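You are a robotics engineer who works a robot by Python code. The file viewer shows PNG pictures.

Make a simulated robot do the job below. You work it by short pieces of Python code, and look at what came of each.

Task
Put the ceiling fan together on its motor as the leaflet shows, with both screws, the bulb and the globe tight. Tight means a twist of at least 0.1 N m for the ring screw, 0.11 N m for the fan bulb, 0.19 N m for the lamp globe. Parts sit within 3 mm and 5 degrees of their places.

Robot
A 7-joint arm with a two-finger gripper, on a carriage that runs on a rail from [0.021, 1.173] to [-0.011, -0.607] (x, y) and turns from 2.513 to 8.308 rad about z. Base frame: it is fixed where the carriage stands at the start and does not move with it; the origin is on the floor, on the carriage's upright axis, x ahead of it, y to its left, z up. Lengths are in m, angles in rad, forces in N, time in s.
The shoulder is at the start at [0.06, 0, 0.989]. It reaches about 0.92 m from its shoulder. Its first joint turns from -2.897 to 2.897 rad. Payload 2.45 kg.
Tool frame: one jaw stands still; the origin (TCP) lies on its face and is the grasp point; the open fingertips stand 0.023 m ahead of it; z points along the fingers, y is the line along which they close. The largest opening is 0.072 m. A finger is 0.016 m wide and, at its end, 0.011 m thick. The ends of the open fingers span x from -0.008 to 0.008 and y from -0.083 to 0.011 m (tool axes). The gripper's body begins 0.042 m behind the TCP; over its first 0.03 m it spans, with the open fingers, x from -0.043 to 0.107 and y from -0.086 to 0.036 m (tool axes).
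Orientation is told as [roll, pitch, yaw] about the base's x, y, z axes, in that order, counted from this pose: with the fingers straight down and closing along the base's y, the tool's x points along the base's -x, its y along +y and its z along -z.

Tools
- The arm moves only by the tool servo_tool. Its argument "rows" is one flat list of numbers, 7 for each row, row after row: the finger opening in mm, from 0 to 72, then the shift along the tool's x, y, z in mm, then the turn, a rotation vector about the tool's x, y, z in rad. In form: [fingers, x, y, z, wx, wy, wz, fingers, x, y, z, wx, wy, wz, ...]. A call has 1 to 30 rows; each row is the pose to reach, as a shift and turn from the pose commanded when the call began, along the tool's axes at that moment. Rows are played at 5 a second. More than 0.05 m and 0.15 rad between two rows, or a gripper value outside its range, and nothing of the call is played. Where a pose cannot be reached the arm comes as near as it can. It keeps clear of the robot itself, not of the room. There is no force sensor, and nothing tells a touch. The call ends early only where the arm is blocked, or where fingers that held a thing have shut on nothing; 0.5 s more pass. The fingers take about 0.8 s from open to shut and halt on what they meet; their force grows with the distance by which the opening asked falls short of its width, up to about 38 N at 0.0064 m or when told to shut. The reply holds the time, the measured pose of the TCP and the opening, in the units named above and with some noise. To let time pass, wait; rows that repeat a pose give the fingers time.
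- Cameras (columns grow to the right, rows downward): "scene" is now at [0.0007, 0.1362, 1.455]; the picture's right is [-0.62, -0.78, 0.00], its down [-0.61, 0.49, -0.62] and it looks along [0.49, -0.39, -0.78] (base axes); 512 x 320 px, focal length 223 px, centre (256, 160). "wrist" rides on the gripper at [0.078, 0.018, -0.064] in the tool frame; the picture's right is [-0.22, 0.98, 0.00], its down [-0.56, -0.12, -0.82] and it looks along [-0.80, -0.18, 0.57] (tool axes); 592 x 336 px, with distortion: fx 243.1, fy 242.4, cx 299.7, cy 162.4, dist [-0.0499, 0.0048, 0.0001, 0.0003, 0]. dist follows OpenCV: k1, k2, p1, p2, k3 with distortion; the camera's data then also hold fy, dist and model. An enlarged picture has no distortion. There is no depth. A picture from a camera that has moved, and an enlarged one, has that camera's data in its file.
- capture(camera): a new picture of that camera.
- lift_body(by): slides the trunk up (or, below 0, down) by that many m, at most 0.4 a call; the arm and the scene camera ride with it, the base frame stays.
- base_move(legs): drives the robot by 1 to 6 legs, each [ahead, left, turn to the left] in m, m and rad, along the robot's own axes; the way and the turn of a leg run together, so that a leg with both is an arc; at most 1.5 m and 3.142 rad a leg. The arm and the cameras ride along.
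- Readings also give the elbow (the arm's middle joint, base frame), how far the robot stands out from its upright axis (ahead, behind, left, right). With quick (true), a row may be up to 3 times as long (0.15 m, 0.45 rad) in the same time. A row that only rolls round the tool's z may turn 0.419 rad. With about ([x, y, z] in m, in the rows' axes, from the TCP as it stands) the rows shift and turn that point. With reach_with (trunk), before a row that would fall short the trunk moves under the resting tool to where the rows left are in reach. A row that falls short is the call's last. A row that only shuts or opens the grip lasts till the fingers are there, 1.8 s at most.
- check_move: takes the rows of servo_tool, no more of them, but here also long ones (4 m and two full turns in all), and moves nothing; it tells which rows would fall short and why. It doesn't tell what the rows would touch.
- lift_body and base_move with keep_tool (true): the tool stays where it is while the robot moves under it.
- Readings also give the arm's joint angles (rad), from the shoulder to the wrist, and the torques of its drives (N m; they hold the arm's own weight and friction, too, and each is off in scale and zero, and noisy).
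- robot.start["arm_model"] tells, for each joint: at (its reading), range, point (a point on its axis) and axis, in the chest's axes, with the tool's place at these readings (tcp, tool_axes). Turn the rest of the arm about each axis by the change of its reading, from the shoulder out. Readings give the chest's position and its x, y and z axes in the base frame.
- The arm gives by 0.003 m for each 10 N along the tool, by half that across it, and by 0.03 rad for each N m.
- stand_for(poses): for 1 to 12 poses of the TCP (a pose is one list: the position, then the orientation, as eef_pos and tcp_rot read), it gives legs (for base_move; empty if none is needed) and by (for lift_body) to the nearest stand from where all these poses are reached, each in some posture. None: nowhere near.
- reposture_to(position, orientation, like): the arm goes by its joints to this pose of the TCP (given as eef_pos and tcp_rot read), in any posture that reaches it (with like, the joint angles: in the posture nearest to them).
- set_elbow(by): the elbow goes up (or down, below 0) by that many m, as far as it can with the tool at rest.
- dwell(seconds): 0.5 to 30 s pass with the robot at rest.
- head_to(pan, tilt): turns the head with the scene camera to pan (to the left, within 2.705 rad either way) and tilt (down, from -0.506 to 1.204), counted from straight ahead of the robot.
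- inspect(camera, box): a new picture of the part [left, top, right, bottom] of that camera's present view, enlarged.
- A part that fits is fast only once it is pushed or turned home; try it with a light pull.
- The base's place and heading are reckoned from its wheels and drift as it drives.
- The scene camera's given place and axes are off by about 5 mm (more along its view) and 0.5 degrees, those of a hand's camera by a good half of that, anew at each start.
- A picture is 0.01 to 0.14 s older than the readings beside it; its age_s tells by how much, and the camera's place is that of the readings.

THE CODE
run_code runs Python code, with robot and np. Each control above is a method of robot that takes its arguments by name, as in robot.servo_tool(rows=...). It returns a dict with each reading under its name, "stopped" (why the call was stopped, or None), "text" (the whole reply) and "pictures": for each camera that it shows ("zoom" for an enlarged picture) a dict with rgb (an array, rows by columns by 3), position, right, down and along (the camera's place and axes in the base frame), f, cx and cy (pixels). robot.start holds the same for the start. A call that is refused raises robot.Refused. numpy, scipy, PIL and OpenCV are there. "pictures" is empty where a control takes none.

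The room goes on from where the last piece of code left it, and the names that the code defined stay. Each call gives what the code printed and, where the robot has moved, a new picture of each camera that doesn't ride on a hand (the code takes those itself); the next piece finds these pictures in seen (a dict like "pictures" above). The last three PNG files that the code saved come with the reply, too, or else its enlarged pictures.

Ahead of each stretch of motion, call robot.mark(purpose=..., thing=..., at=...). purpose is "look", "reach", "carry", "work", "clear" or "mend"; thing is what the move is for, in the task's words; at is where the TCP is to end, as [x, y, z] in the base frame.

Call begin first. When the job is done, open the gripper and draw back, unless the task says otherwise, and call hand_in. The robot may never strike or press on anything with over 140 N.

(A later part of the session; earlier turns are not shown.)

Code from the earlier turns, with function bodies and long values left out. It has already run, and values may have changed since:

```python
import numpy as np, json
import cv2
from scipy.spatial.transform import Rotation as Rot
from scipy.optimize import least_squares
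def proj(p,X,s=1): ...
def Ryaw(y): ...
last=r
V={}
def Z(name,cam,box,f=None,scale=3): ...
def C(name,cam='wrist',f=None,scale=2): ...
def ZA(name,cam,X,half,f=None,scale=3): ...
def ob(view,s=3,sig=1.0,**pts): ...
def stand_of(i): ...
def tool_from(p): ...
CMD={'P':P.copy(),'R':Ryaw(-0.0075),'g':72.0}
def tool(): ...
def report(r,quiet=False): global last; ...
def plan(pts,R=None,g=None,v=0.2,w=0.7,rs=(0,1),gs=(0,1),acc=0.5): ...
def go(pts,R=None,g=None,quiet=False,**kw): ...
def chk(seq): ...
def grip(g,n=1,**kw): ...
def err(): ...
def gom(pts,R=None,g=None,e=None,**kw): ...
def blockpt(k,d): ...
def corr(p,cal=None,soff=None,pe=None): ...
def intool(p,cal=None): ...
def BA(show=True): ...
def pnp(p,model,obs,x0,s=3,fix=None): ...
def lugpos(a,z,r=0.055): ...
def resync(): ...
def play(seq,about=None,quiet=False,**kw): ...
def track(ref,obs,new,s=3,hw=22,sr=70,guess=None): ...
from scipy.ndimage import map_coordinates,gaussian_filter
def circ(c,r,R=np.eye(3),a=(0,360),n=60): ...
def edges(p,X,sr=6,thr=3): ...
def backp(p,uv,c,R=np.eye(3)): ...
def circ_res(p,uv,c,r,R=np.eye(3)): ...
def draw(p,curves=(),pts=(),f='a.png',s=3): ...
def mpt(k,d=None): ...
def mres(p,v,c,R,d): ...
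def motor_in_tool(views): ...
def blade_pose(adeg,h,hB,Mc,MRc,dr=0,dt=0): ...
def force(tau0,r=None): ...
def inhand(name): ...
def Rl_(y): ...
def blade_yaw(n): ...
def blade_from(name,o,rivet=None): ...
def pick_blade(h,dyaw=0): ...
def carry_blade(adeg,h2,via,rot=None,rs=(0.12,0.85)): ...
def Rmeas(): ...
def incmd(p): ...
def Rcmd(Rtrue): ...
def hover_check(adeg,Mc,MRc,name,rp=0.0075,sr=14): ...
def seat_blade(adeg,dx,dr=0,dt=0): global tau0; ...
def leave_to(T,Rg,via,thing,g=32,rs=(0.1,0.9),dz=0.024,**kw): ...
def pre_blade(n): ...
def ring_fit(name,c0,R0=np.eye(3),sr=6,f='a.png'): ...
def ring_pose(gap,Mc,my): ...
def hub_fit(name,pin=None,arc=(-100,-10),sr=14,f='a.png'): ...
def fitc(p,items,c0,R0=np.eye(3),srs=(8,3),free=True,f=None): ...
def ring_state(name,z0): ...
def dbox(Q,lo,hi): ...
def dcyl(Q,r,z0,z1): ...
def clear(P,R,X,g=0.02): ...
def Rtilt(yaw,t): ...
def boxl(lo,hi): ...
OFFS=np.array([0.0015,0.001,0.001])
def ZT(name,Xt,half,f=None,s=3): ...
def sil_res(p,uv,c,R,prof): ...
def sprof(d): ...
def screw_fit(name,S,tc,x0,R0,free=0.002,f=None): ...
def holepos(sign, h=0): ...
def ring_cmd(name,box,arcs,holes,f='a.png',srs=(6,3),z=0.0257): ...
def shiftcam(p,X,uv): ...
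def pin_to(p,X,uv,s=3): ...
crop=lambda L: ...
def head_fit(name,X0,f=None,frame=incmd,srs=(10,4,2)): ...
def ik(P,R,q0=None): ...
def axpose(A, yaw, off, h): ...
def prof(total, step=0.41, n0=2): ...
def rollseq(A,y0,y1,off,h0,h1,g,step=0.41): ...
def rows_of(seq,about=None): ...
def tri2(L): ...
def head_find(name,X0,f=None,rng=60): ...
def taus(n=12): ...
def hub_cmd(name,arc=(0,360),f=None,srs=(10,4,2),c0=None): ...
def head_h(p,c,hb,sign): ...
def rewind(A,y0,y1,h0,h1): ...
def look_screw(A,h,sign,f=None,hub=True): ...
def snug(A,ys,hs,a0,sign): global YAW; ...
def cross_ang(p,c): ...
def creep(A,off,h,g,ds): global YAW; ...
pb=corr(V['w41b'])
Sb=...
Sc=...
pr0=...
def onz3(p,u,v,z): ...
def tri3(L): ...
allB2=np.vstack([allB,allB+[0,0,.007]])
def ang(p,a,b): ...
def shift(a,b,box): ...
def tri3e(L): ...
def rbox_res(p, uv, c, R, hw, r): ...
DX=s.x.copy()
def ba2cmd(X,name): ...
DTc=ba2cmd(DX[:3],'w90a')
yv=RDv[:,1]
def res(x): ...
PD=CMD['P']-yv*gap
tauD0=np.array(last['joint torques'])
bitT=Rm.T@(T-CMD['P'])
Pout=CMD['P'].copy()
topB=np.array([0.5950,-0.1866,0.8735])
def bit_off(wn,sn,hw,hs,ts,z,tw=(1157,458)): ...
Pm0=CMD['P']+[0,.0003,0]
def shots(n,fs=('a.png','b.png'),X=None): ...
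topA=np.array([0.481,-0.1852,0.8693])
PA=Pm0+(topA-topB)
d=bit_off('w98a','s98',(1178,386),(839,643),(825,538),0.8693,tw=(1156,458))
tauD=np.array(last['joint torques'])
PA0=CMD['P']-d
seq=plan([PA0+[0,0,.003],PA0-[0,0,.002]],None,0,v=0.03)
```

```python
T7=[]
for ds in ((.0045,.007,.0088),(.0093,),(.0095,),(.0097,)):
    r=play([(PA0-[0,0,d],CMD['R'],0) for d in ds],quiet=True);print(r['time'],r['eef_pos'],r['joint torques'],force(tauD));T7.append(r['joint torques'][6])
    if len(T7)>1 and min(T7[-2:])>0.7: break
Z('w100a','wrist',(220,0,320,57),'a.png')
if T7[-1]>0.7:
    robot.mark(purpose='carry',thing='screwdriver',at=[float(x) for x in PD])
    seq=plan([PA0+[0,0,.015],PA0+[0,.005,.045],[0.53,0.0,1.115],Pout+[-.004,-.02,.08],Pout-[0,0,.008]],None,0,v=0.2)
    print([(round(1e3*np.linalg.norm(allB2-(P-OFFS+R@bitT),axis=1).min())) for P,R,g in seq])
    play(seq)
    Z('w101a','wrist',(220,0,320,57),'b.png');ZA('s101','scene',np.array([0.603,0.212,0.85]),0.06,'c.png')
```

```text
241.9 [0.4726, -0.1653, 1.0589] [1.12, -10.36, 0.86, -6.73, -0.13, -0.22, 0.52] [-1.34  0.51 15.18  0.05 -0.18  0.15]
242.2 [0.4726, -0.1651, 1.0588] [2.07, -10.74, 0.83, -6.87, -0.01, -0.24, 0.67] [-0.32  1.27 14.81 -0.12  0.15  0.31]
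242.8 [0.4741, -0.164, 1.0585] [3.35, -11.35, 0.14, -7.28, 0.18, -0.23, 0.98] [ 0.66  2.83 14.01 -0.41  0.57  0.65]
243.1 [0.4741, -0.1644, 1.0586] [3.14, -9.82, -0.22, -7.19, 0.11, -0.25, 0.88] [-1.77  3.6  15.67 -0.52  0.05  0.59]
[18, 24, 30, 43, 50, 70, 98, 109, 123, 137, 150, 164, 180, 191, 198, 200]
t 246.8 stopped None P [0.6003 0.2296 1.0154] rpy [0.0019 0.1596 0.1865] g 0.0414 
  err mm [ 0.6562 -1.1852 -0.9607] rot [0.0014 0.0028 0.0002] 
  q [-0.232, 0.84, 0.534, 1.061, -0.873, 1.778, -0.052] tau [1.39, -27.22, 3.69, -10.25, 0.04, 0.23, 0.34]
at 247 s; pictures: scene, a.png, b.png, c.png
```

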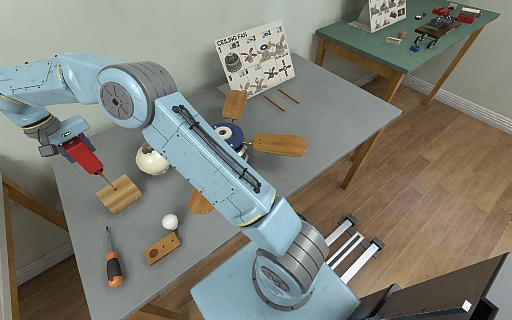

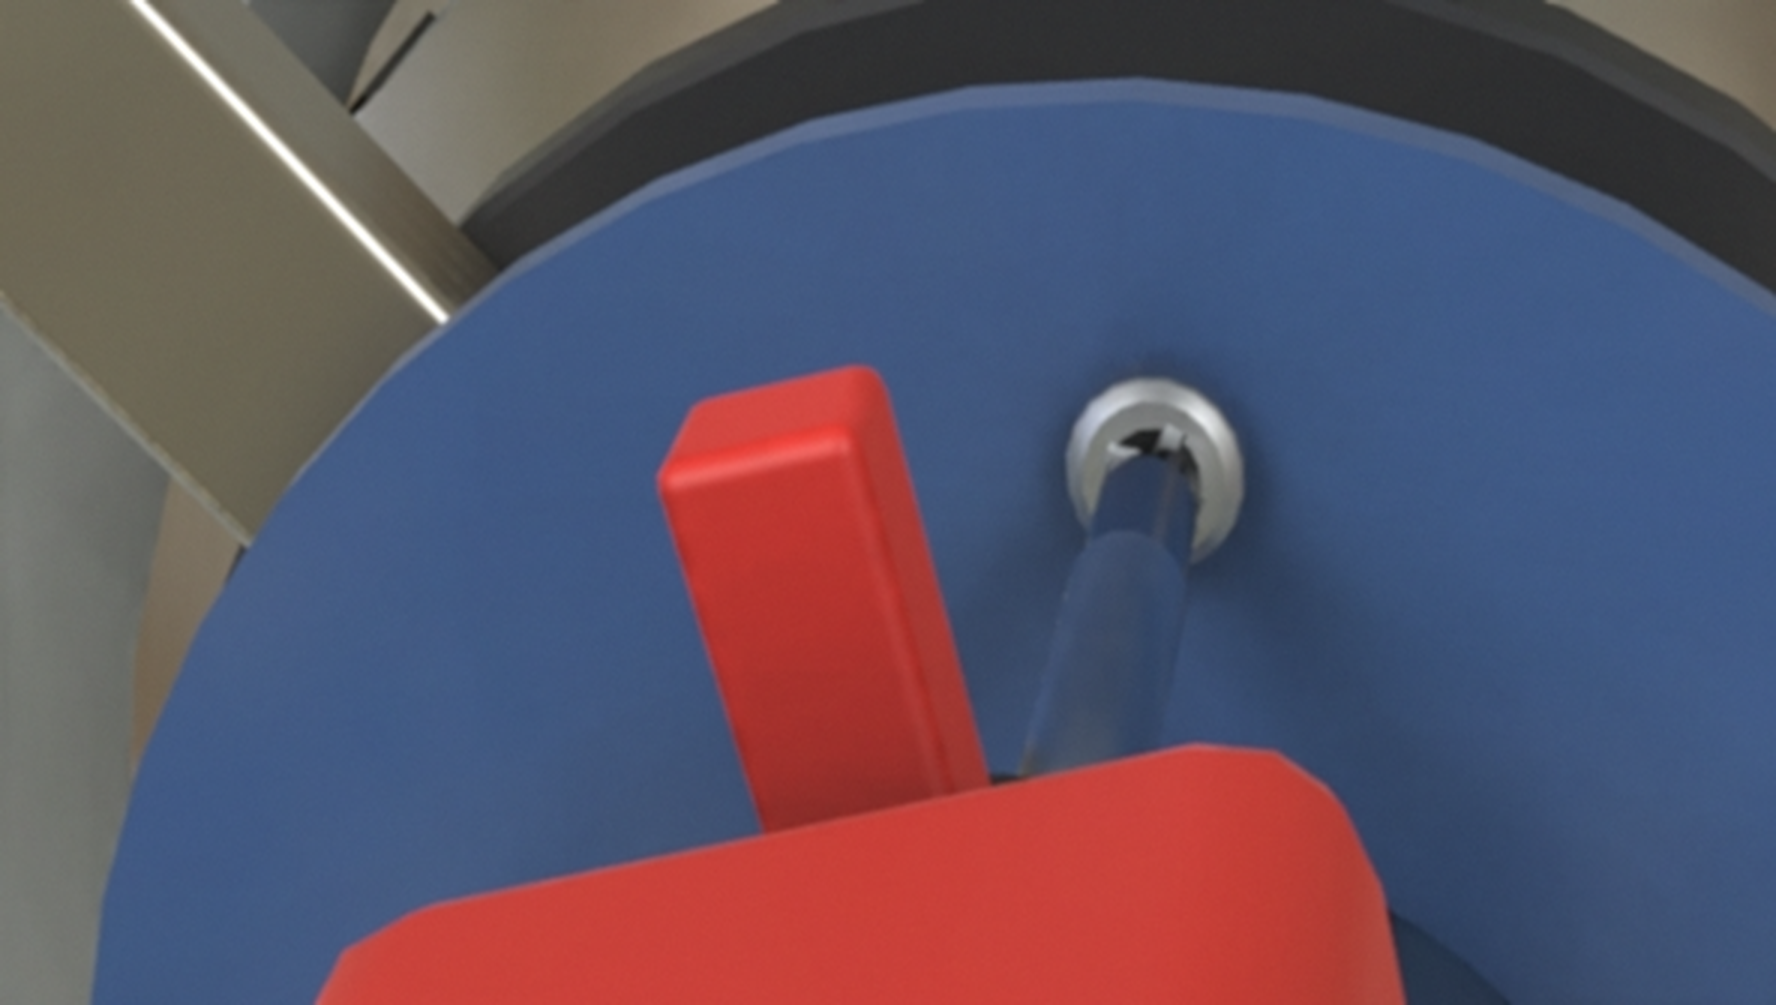

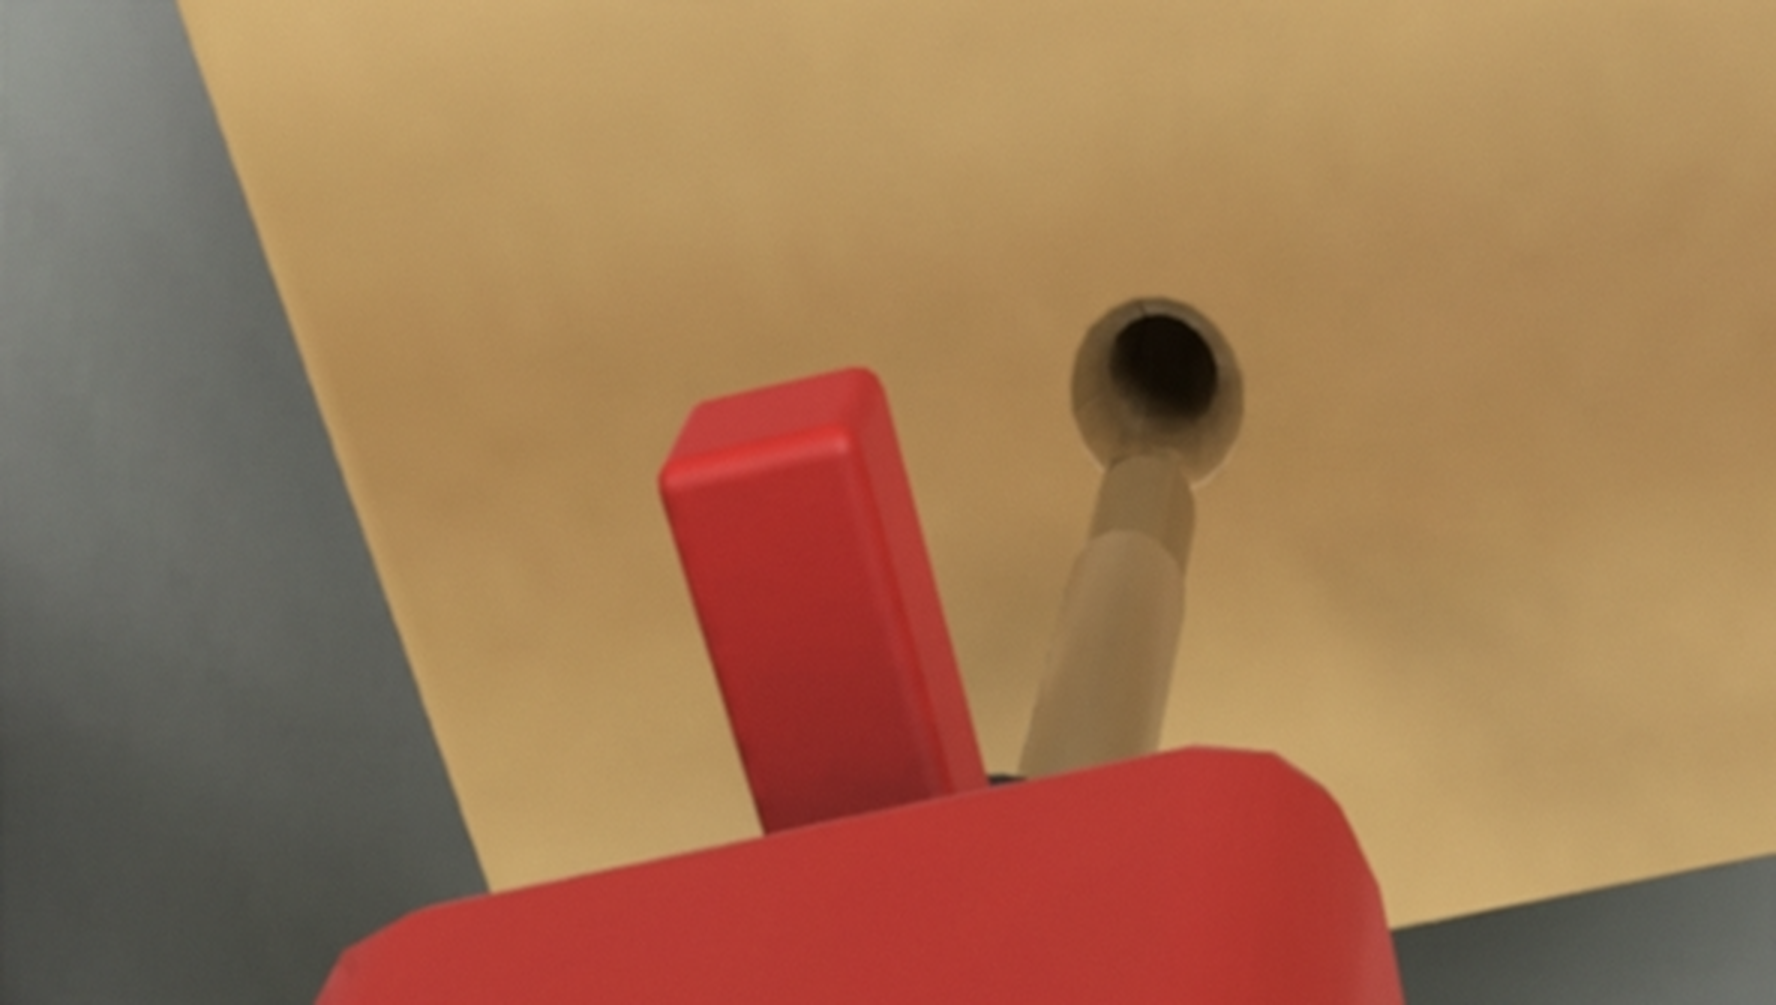

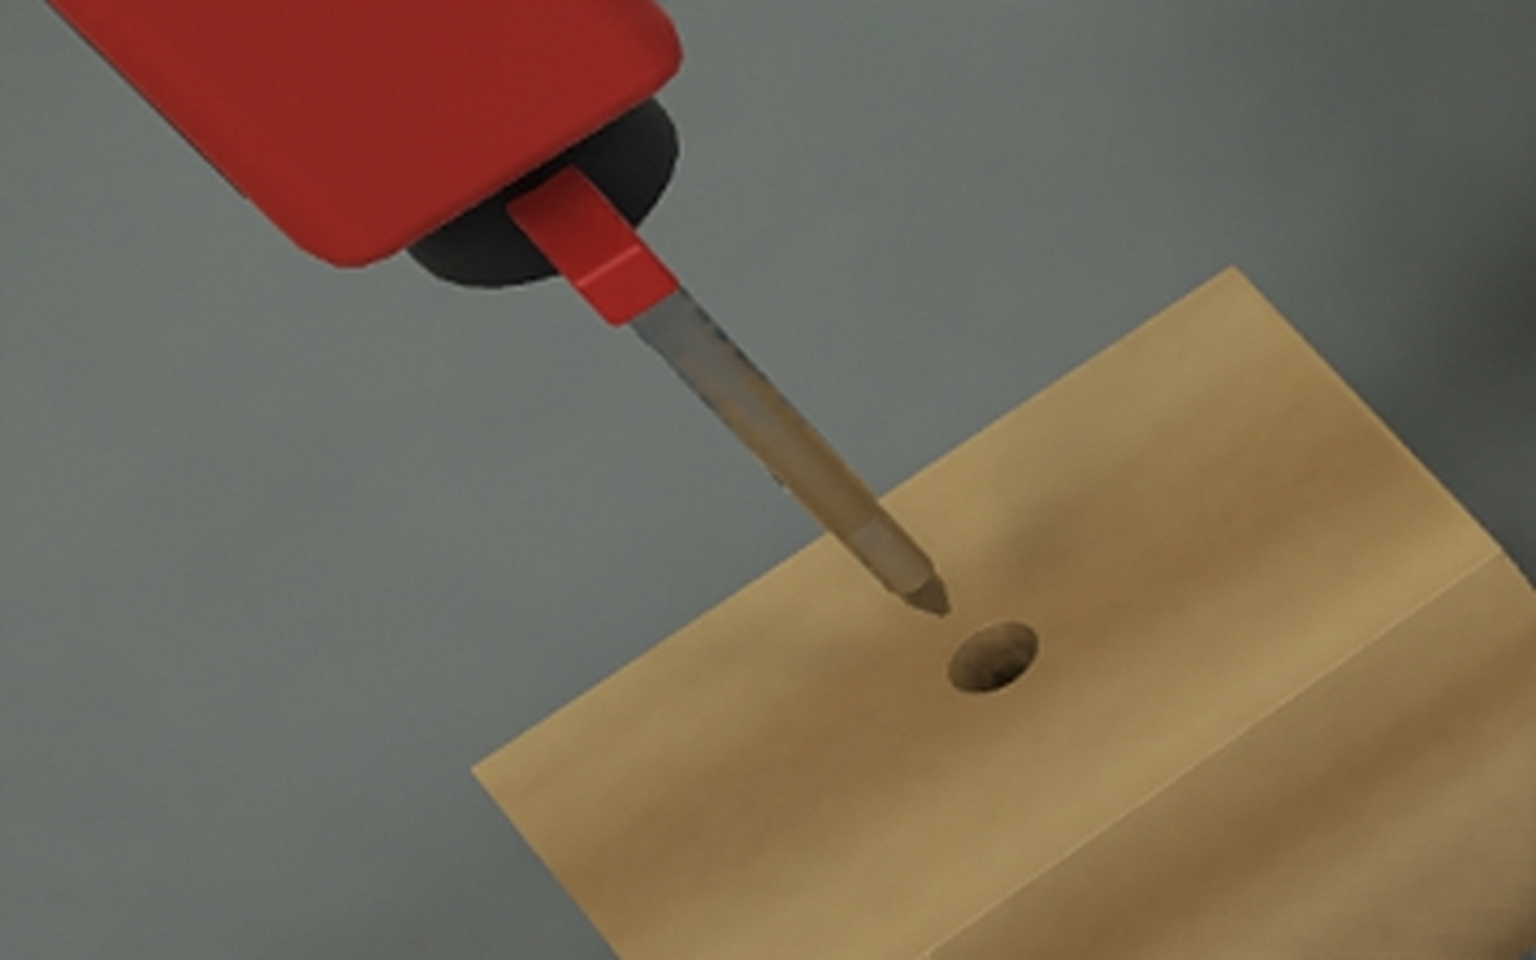

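```python
d=bit_off('w101a','s101',(1157,393),(993,657),(946,613),0.8109,tw=(1155,458));tauD=np.array(last['joint torques'])
P1=CMD['P']-[d[0],d[1],0]
Pend=np.array([P1[0],P1[1],PD[2]+.0008])
play(plan([P1-[0,0,.008],P1-[0,0,.02],Pend],None,0,v=0.06));print(force(tauD0),PD,CMD['P'])
C('w102','wrist','a.png');ZA('s102','scene',np.array([0.603,0.212,0.85]),0.06,'b.png')
```

```text
head [0.6057 0.2104 0.8109] bit-head [ 0.636   0.5687 10.6408] [0.3 0.8] bit in tool [-33.9053 -21.0244 191.7965]
t 248.9 stopped None P [0.5989 0.2287 0.94  ] rpy [0.0074 0.1538 0.1868] g 0.0414 
  err mm [-0.0541 -1.561  -0.1661] rot [ 0.0078 -0.0018 -0.0004] 
  q [-0.208, 0.895, 0.536, 1.197, -0.81, 1.538, 0.075] tau [2.47, -26.23, 3.99, -9.54, -0.03, 0.63, 0.35]
[ 1.3   1.01 -2.92  0.02 -0.26  0.01] [0.5996 0.2308 0.9393] [0.599  0.2302 0.9401]
at 249 s; pictures: scene, a.png, b.png
```

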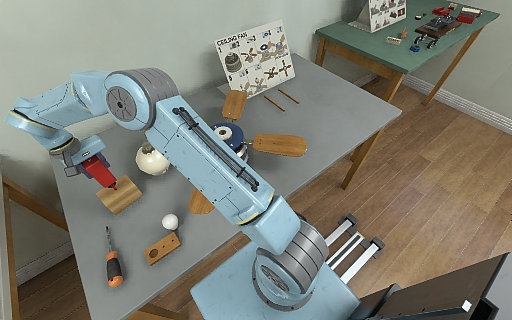

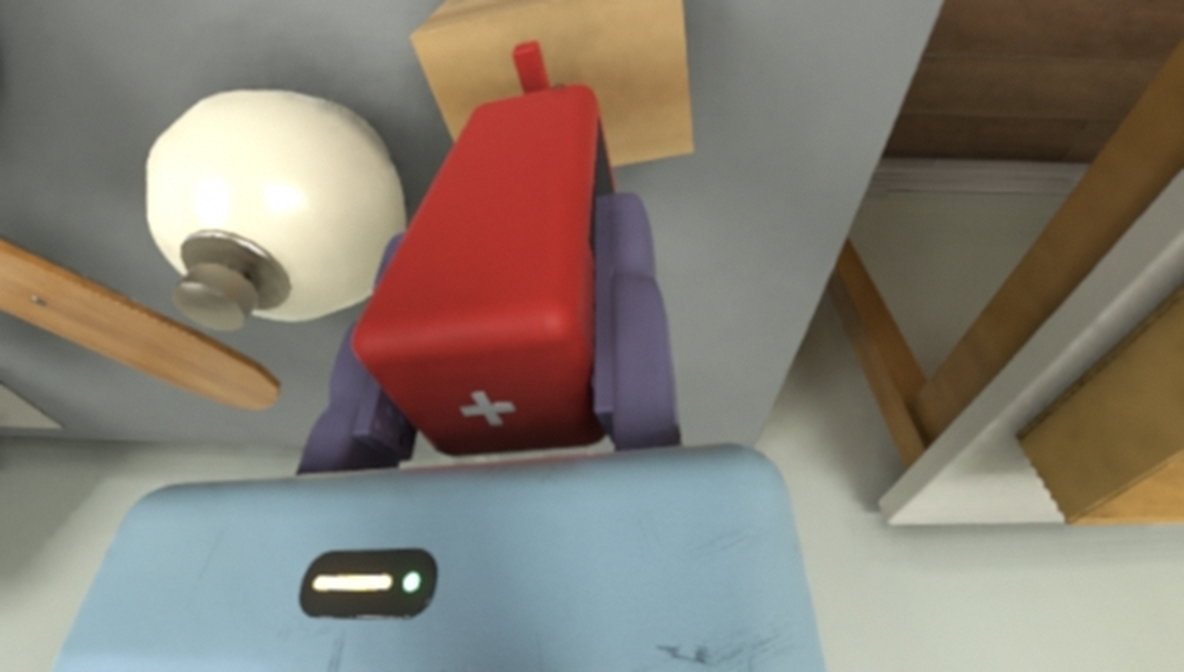

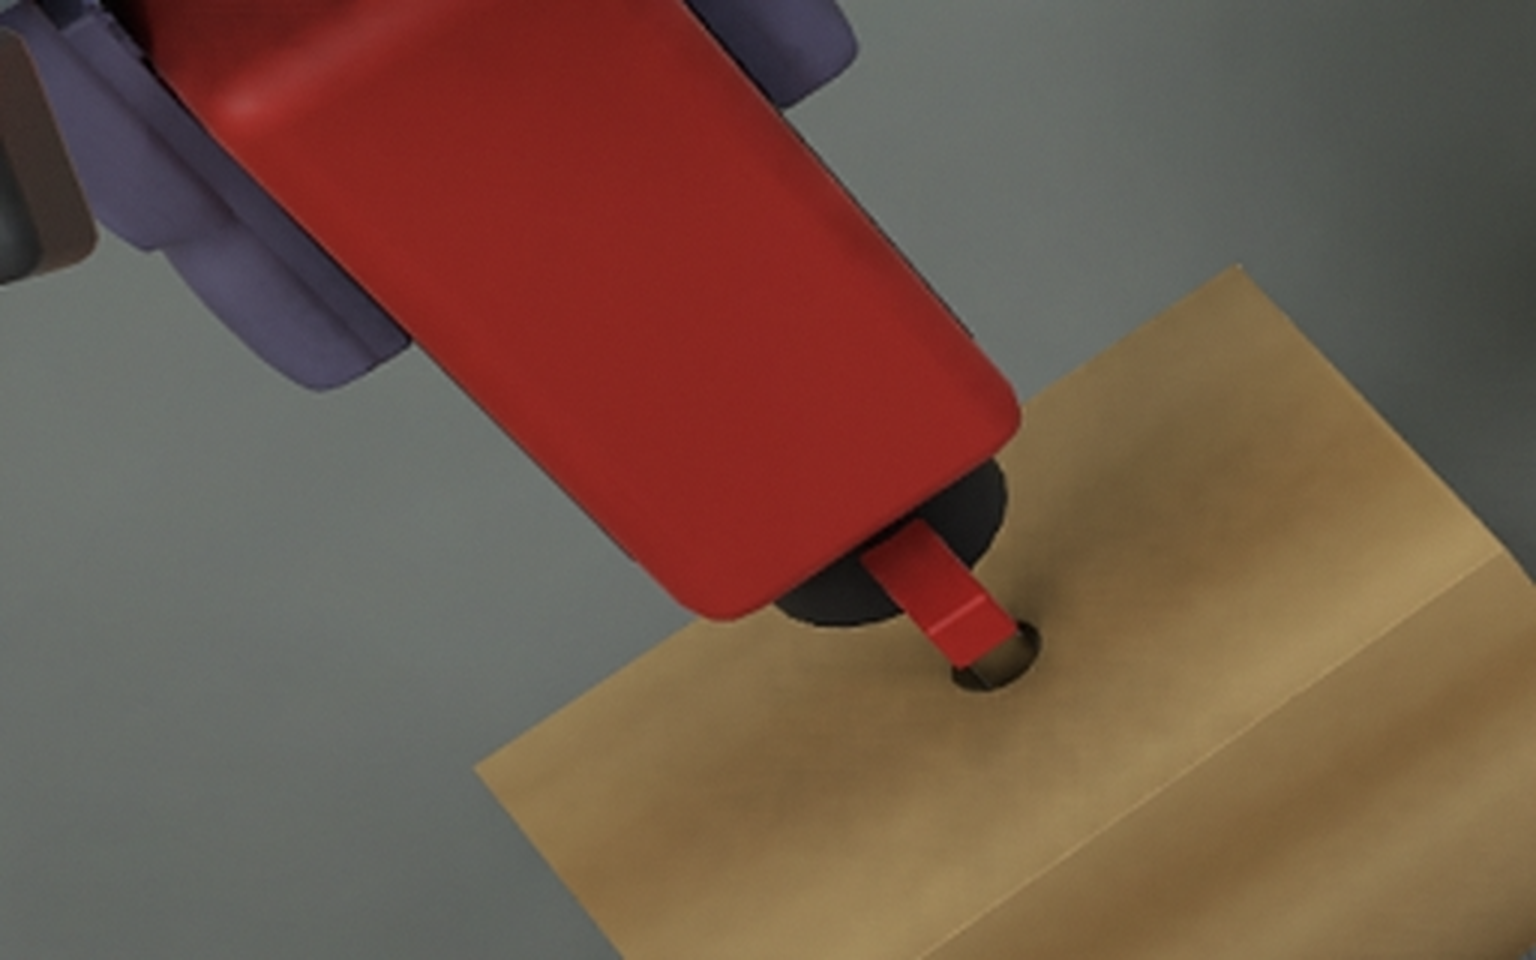

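```python
ps73=corr(V['s73']);pb4=corr(V['w74b'])
Sd=np.array([(762,135),(772,215),(783,292),(785,325),(785,420),(760,510),(736,590),(731,690),(770,805),(868,877),(960,897),(1050,903),(1220,858),(1330,745),(1343,595),(1275,450),(1205,375),(1140,310),(1108,208),(1098,185),(1090,140),(1082,95)])/3
def res(x):
    c=np.array([x[0],x[1],.7395]);pr=pr0+x[2:22].reshape(-1,2)
    return np.concatenate([sil_res(pb,Sb,c+x[22:25],np.eye(3),pr)/2e-4,sil_res(ps73,Sc,c,np.eye(3),pr)/3e-4,sil_res(pb4,Sd,c+x[25:28],np.eye(3),pr)/1.5e-4,x[2:22]/.002,x[22:]/.001])
s=least_squares(res,np.r_[.3895,.118,np.zeros(26)],x_scale=1e-3,loss='soft_l1');BP=pr0+s.x[2:22].reshape(-1,2);Bc=np.array([*s.x[:2],.7395])
print(Bc,BP.T*1e3,s.x[22:]*1e3,np.sqrt(np.mean(s.fun**2)))
RBu=Ryaw(0.55);eq=Bc+OFFS+[-.001,0,.056]
Ph=eq-RBu@np.array([0,-.031,.052])
drvX=np.array([DX[:3]+Rot.from_euler('z',.187).apply([a,b,-z]) for a in np.linspace(-.021,.021,5) for b in np.linspace(-.021,.021,5) for z in np.linspace(0,.12,13)])
sv=dict(CMD);P1=CMD['P']+yv*.005+[0,0,.002];pre=[(CMD['P'],CMD['R'],54),(P1,CMD['R'],54)]
CMD.update(P=P1,g=54)
seq=plan([P1+yv*.002+[0,0,.06],P1+[-.02,0,.10],[0.43,0.17,1.0],Ph+[0,0,.05],Ph],RBu,63,v=0.2,rs=(0.25,0.85),gs=(0.2,1));CMD.update(sv)
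print([round(1e3*clear(P-OFFS,R,np.vstack([allB2,drvX]),g/1e3)) for P,R,g in seq]);print([np.round(R.T@(DTc-P)*1e3) for P,R,g in seq[:5]]);chk(pre+seq+[(Ph-[0,0,.044],RBu,63)])
print(clear(Ph-[0,0,.044],RBu,allB2,.063))
```

```text
[0.3898 0.1186 0.7395] [[ 8.8135 12.5268 12.4645 12.8125 13.8327 20.3522 22.8423 21.3535 14.9978  4.0848]
 [ 0.7678  3.0132 20.9496 21.3849 31.4002 46.0952 55.8959 65.7678 74.7129 79.6715]] [-0.0594  0.4145  1.1191  0.4501 -0.0056  0.2716] 1.24862798272221
[-10, -6, 20, 42, 58, 85, 113, 126, 103, 71, 49, 46, 46]
[array([  3., -23., -17.]), array([ -2., -24.,   6.]), array([-13., -25.,  42.]), array([-44., -22.,  58.]), array([-79., -19.,  50.])]
16 every row is in reach
0.03482142837215346
at 249 s; pictures: scene
```

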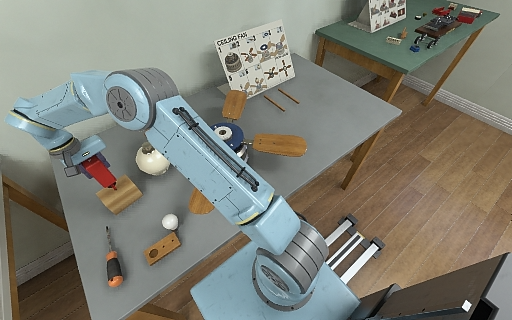

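```python
robot.mark(purpose='reach',thing='fan bulb',at=[float(x) for x in eq-RBu@np.array([0,-.0224,.008])])
play(pre+seq)
C('w103','wrist','a.png');Z('w103a','wrist',(160,0,350,125),'b.png');ZA('s103','scene',np.array([.538,-.186,.87]),0.07,'c.png')
```

```text
t 252.7 stopped None P [0.375  0.1451 0.8477] rpy [0.0005 0.0039 0.5527] g 0.0624 
  err mm [ 0.8983 -0.9247 -0.7657] rot [-0.0016  0.0036  0.0027] 
  q [-0.162, 0.567, 0.501, 2.304, -0.808, 0.483, 0.553] tau [1.03, -16.22, 2.56, -5.57, 0.06, 0.13, 0.34]
at 253 s; pictures: scene, a.png, b.png, c.png
```

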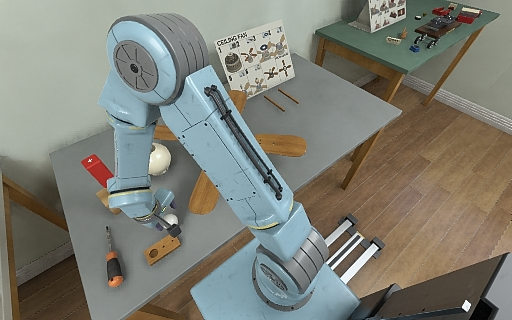

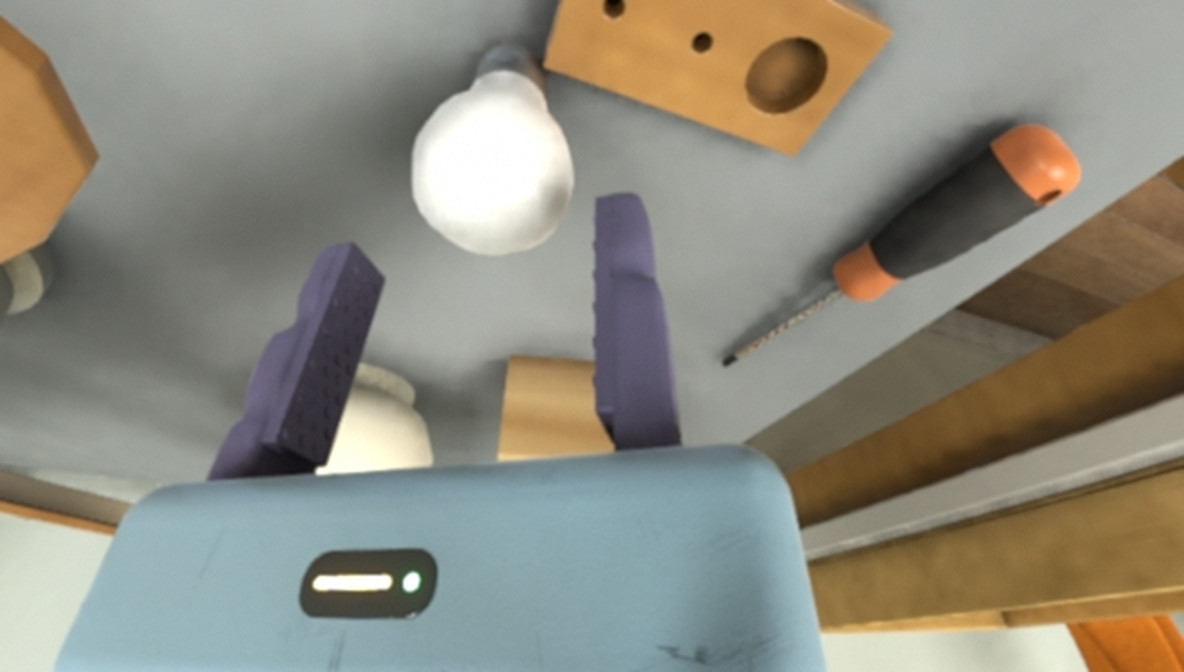

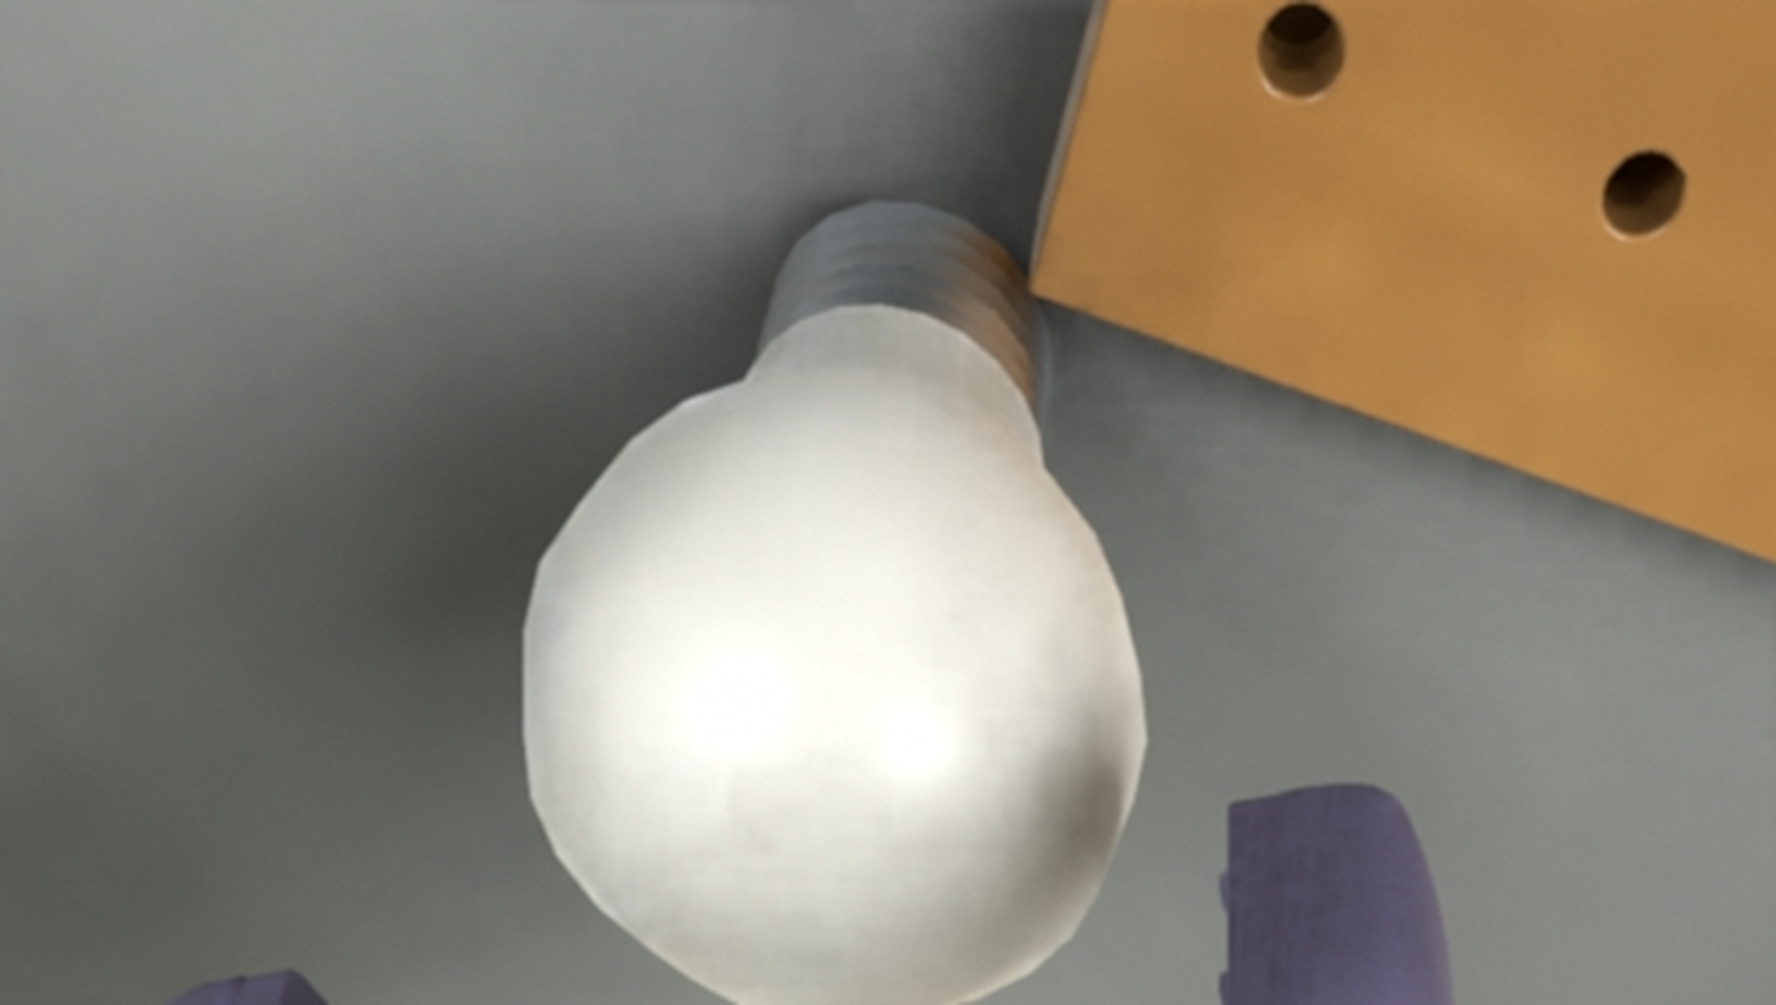

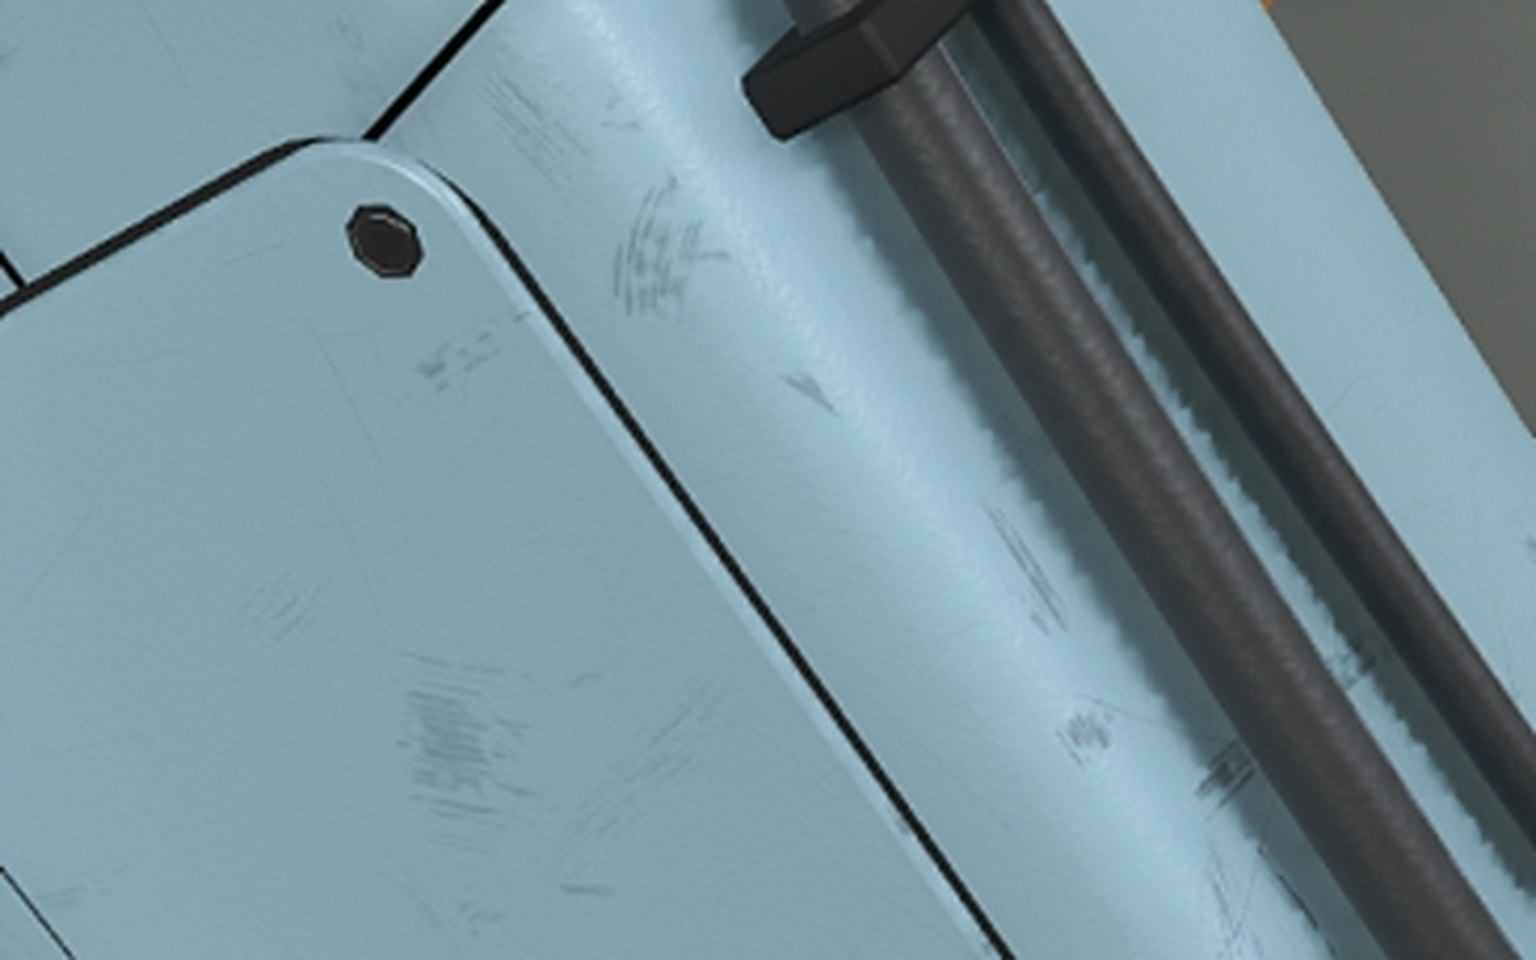

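```python
def sil_curve(p,c,R,prof,n=150):
    prof=np.array(prof);H,W=p['rgb'].shape[:2];M=np.zeros((H*3+600,W*3+600),np.uint8)
    U=[proj(p,circ(c+R@[0,0,z],r,R,n=90),3)+300 for r,z in prof]
    for a,b in zip(U,U[1:]): cv2.fillConvexPoly(M,cv2.convexHull(np.round(np.vstack([a,b])-.5).astype(np.int32)),255)
    k=max(cv2.findContours(M,cv2.RETR_EXTERNAL,cv2.CHAIN_APPROX_NONE)[0],key=len)[:,0].astype(float)
    k=(gaussian_filter(k,(4,0),mode='wrap')-299.5)/3;t=np.roll(k,-4,0)-np.roll(k,4,0);nn=np.stack([-t[:,1],t[:,0]],1);nn/=np.linalg.norm(nn,axis=1)[:,None]
    i=np.linspace(0,len(k)-1,n).astype(int);return k[i],nn[i]
def snap(p,uv,nn,sr,thr=2.5,mask=None):
    I=gaussian_filter(p['rgb'].astype(float),(0.7,0.7,0));Hh,W=I.shape[:2];out=[];ss=np.arange(-sr,sr+.01,0.2)
    for q,m in zip(uv,nn):
        L=q+ss[:,None]*m
        if L.min()<1 or L[:,0].max()>W-1 or L[:,1].max()>Hh-1 or (mask and not mask(*(q*3))): continue
        g=np.linalg.norm([np.gradient(gaussian_filter(map_coordinates(I[...,c],[L[:,1]-.5,L[:,0]-.5],order=1),2),0.2) for c in range(3)],axis=0);i=g.argmax()
        if g[i]>thr and 0<i<len(ss)-1: out.append(L[i])
    return np.array(out).reshape(-1,2)
def rev_fit(ps,c0,prof,R0=np.eye(3),free=1e-4,srs=(10,4,2),masks=None,fs=None,extra=None):
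    x=np.array([*c0,0,0.]);masks=masks or [None]*len(ps)
    RR=lambda x:R0@Rot.from_rotvec([x[3],x[4],0]).as_matrix()
    for sr in srs:
        Es=[snap(p,*sil_curve(p,x[:3],RR(x),prof),sr,mask=m) for p,m in zip(ps,masks)]
        s=least_squares(lambda x:np.concatenate([sil_res(p,E,x[:3],RR(x),prof)/2e-4 for p,E in zip(ps,Es)]+[x[3:]/free]+([extra(x[:3],RR(x))] if extra else [])),x,x_scale=1e-3,loss='cauchy');x=s.x
    for p,E,f in zip(ps,Es,fs or []): draw(p,[circ(x[:3]+RR(x)@[0,0,z],r,RR(x)) for r,z in prof],[E],f)
    print('fit',x[:3],'axis',RR(x)[:,2],'med',np.median(np.abs(s.fun)).round(2),'sd',np.sqrt(np.diag(np.linalg.inv(s.jac.T@s.jac)))*1e3);return x[:3],RR(x)
cB,_=rev_fit([incmd(V['w103a'])],eq-[0,0,.056],BP,fs=['a.png']);print((cB+[0,0,.056]-eq)*1e3)
```

```text
fit [0.3896 0.1199 0.7422] axis [-0.  0.  1.] med 0.89 sd [0.1366 0.0404 0.2269 0.1    0.1012]
[-0.6102  0.294   1.7202]
at 253 s; pictures: a.png
```

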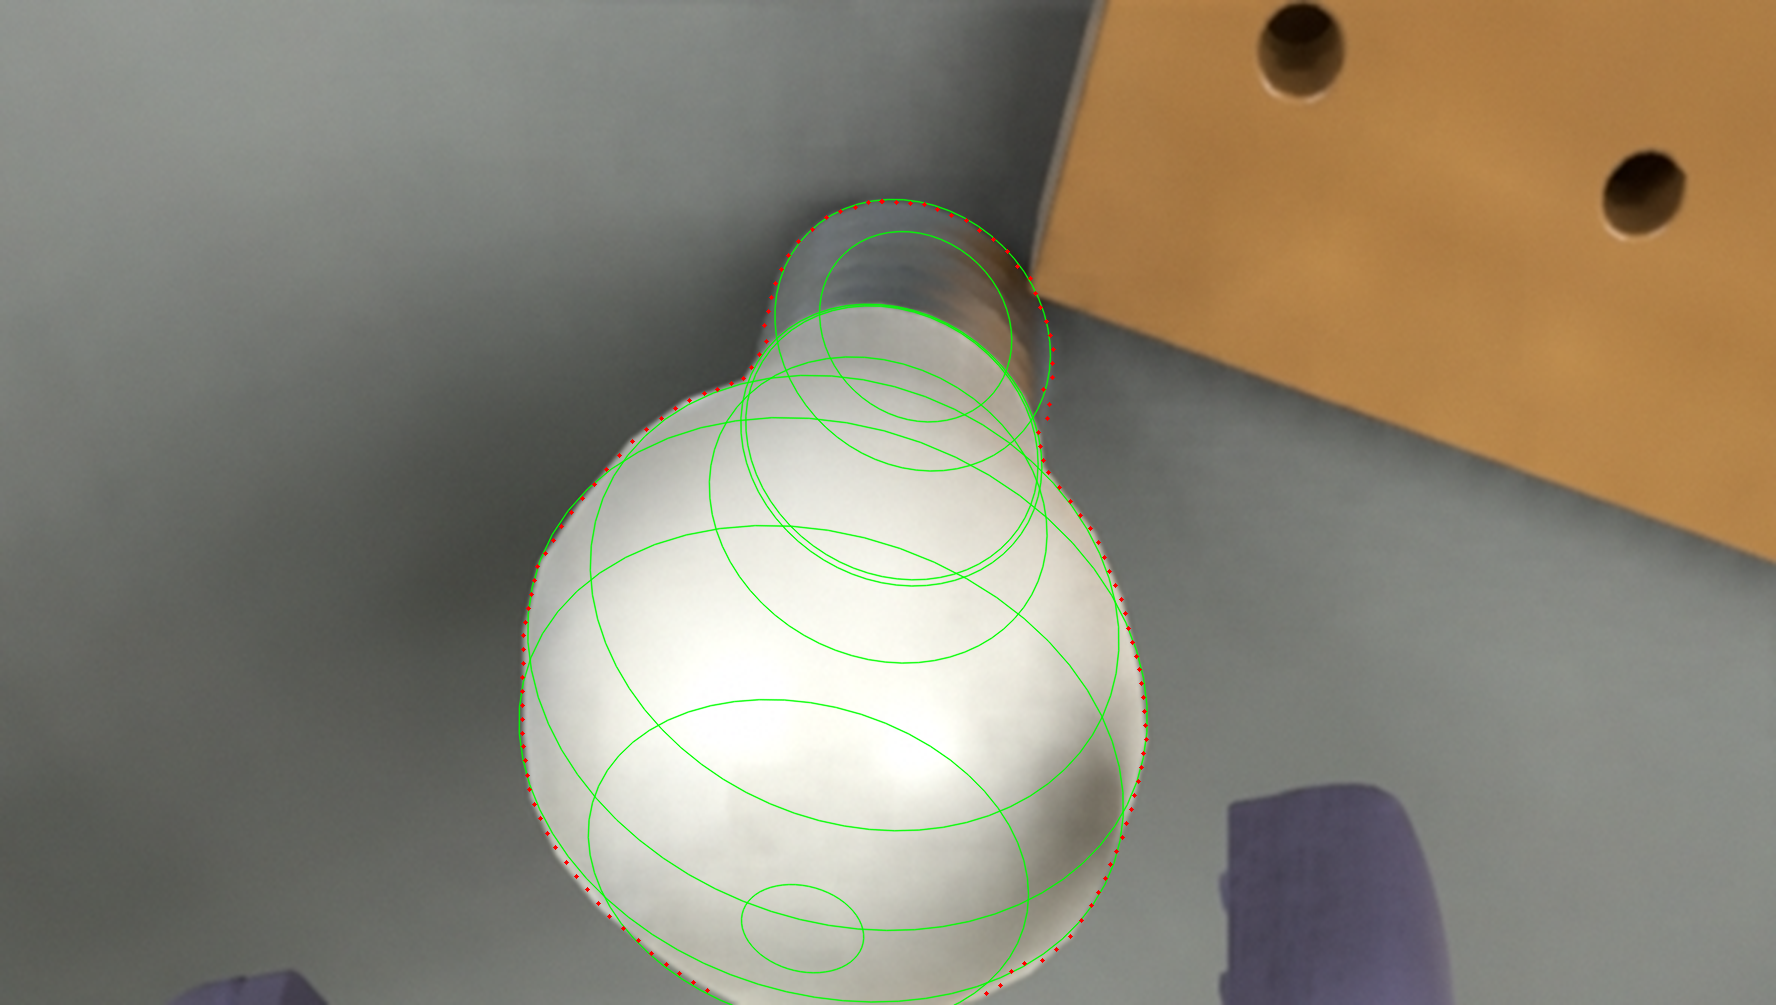

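```python
eq=np.array([0.390,0.120,0.7415+.056]);RBu=Rcmd(Ryaw(0.552))
go([eq-Ryaw(.552)@np.array([0,-.029,.025]),eq-Ryaw(.552)@np.array([0,-.0258,.008])],RBu,53,v=0.07,gs=(0.4,1))
Z('w104a','wrist',(130,30,370,200));p=incmd(V['w104a'])
cB,_=rev_fit([p],eq-[0,0,.056],BP,fs=['a.png'],srs=(6,3,2));print(Rmeas().T@(cB+[0,0,.056]-CMD['P'])*1e3)
```

```text
t 254.2 stopped None P [0.3763 0.1403 0.8051] rpy [ 0.004  -0.0041  0.5504] g 0.0525 
  err mm [-0.1305 -1.6847 -0.3975] rot [0.003  0.0023 0.0018] 
  q [-0.272, 0.651, 0.344, 2.318, -0.89, 0.325, 0.696] tau [0.97, -17.62, 2.06, -4.83, 0.02, 0.08, 0.3]
fit [0.3907 0.1199 0.7408] axis [-0. -0.  1.] med 0.77 sd [0.1361 0.0397 0.0923 0.1002 0.101 ]
[ -0.5251 -26.2872   8.6351]
at 254 s; pictures: scene, a.png
```

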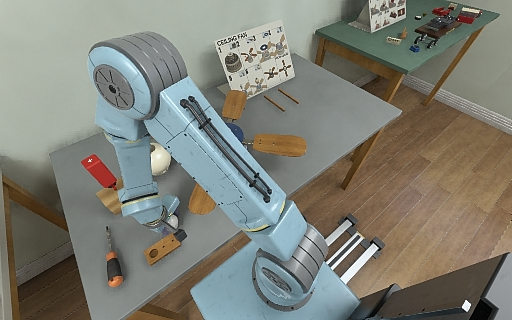

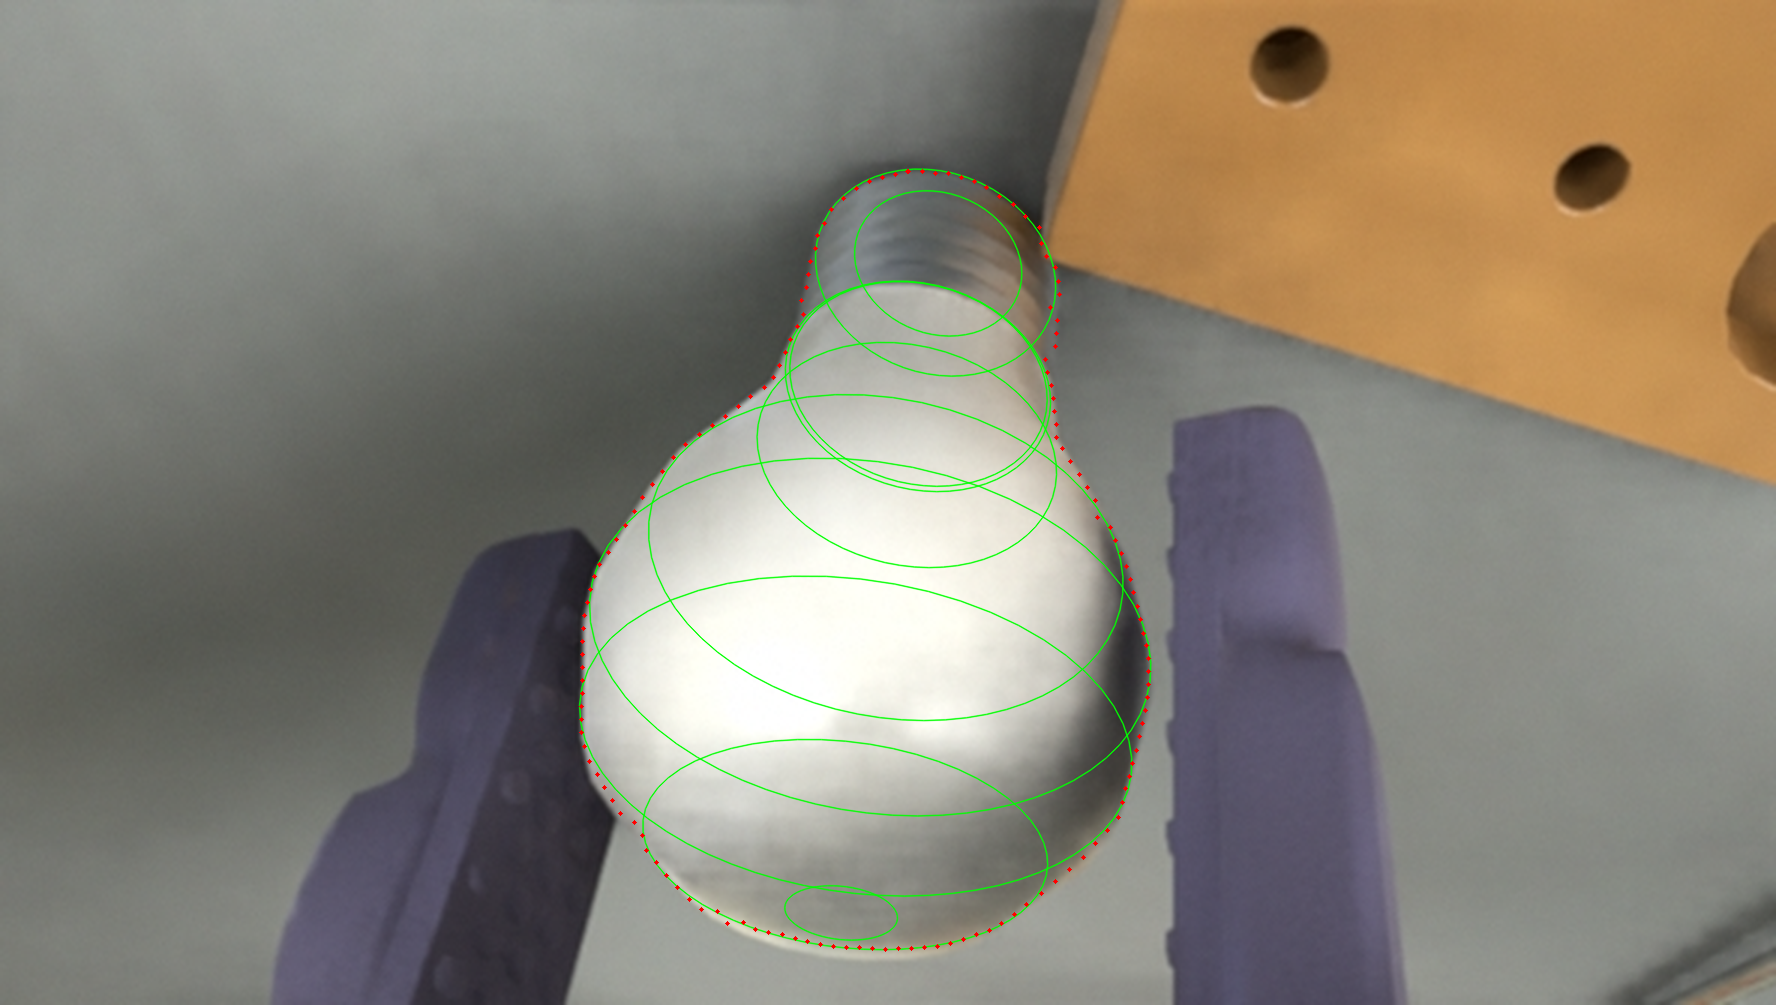

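```python
Pg=CMD['P']+CMD['R']@np.array([-.0003,-.0036,0])
play([(Pg,CMD['R'],53),(Pg,CMD['R'],49),(Pg,CMD['R'],42)])
Z('w105a','wrist',(130,30,370,200));p=incmd(V['w105a'])
cB,RBb=rev_fit([p],eq-[0,0,.056],BP,fs=['a.png'],srs=(6,3,2),free=0.02,masks=[lambda u,v:v<900]);print(Rmeas().T@(cB+RBb@[0,0,.056]-CMD['P'])*1e3)
```

```text
t 254.9 stopped None P [0.3792 0.1369 0.8044] rpy [ 0.0051 -0.0045  0.5534] g 0.044 
  err mm [ 0.6409 -2.1602 -1.0837] rot [0.0042 0.0025 0.0048] 
  q [-0.26, 0.651, 0.346, 2.316, -0.89, 0.326, 0.684] tau [1.11, -17.13, 2.1, -4.51, -0.02, -0.06, 0.34]
fit [0.3903 0.1201 0.7412] axis [-0.0113 -0.0016  0.9999] med 0.62 sd [0.1246 0.0742 0.1612 1.7882 3.3534]
[  0.6004 -22.088    8.177 ]
at 255 s; pictures: scene, a.png
```

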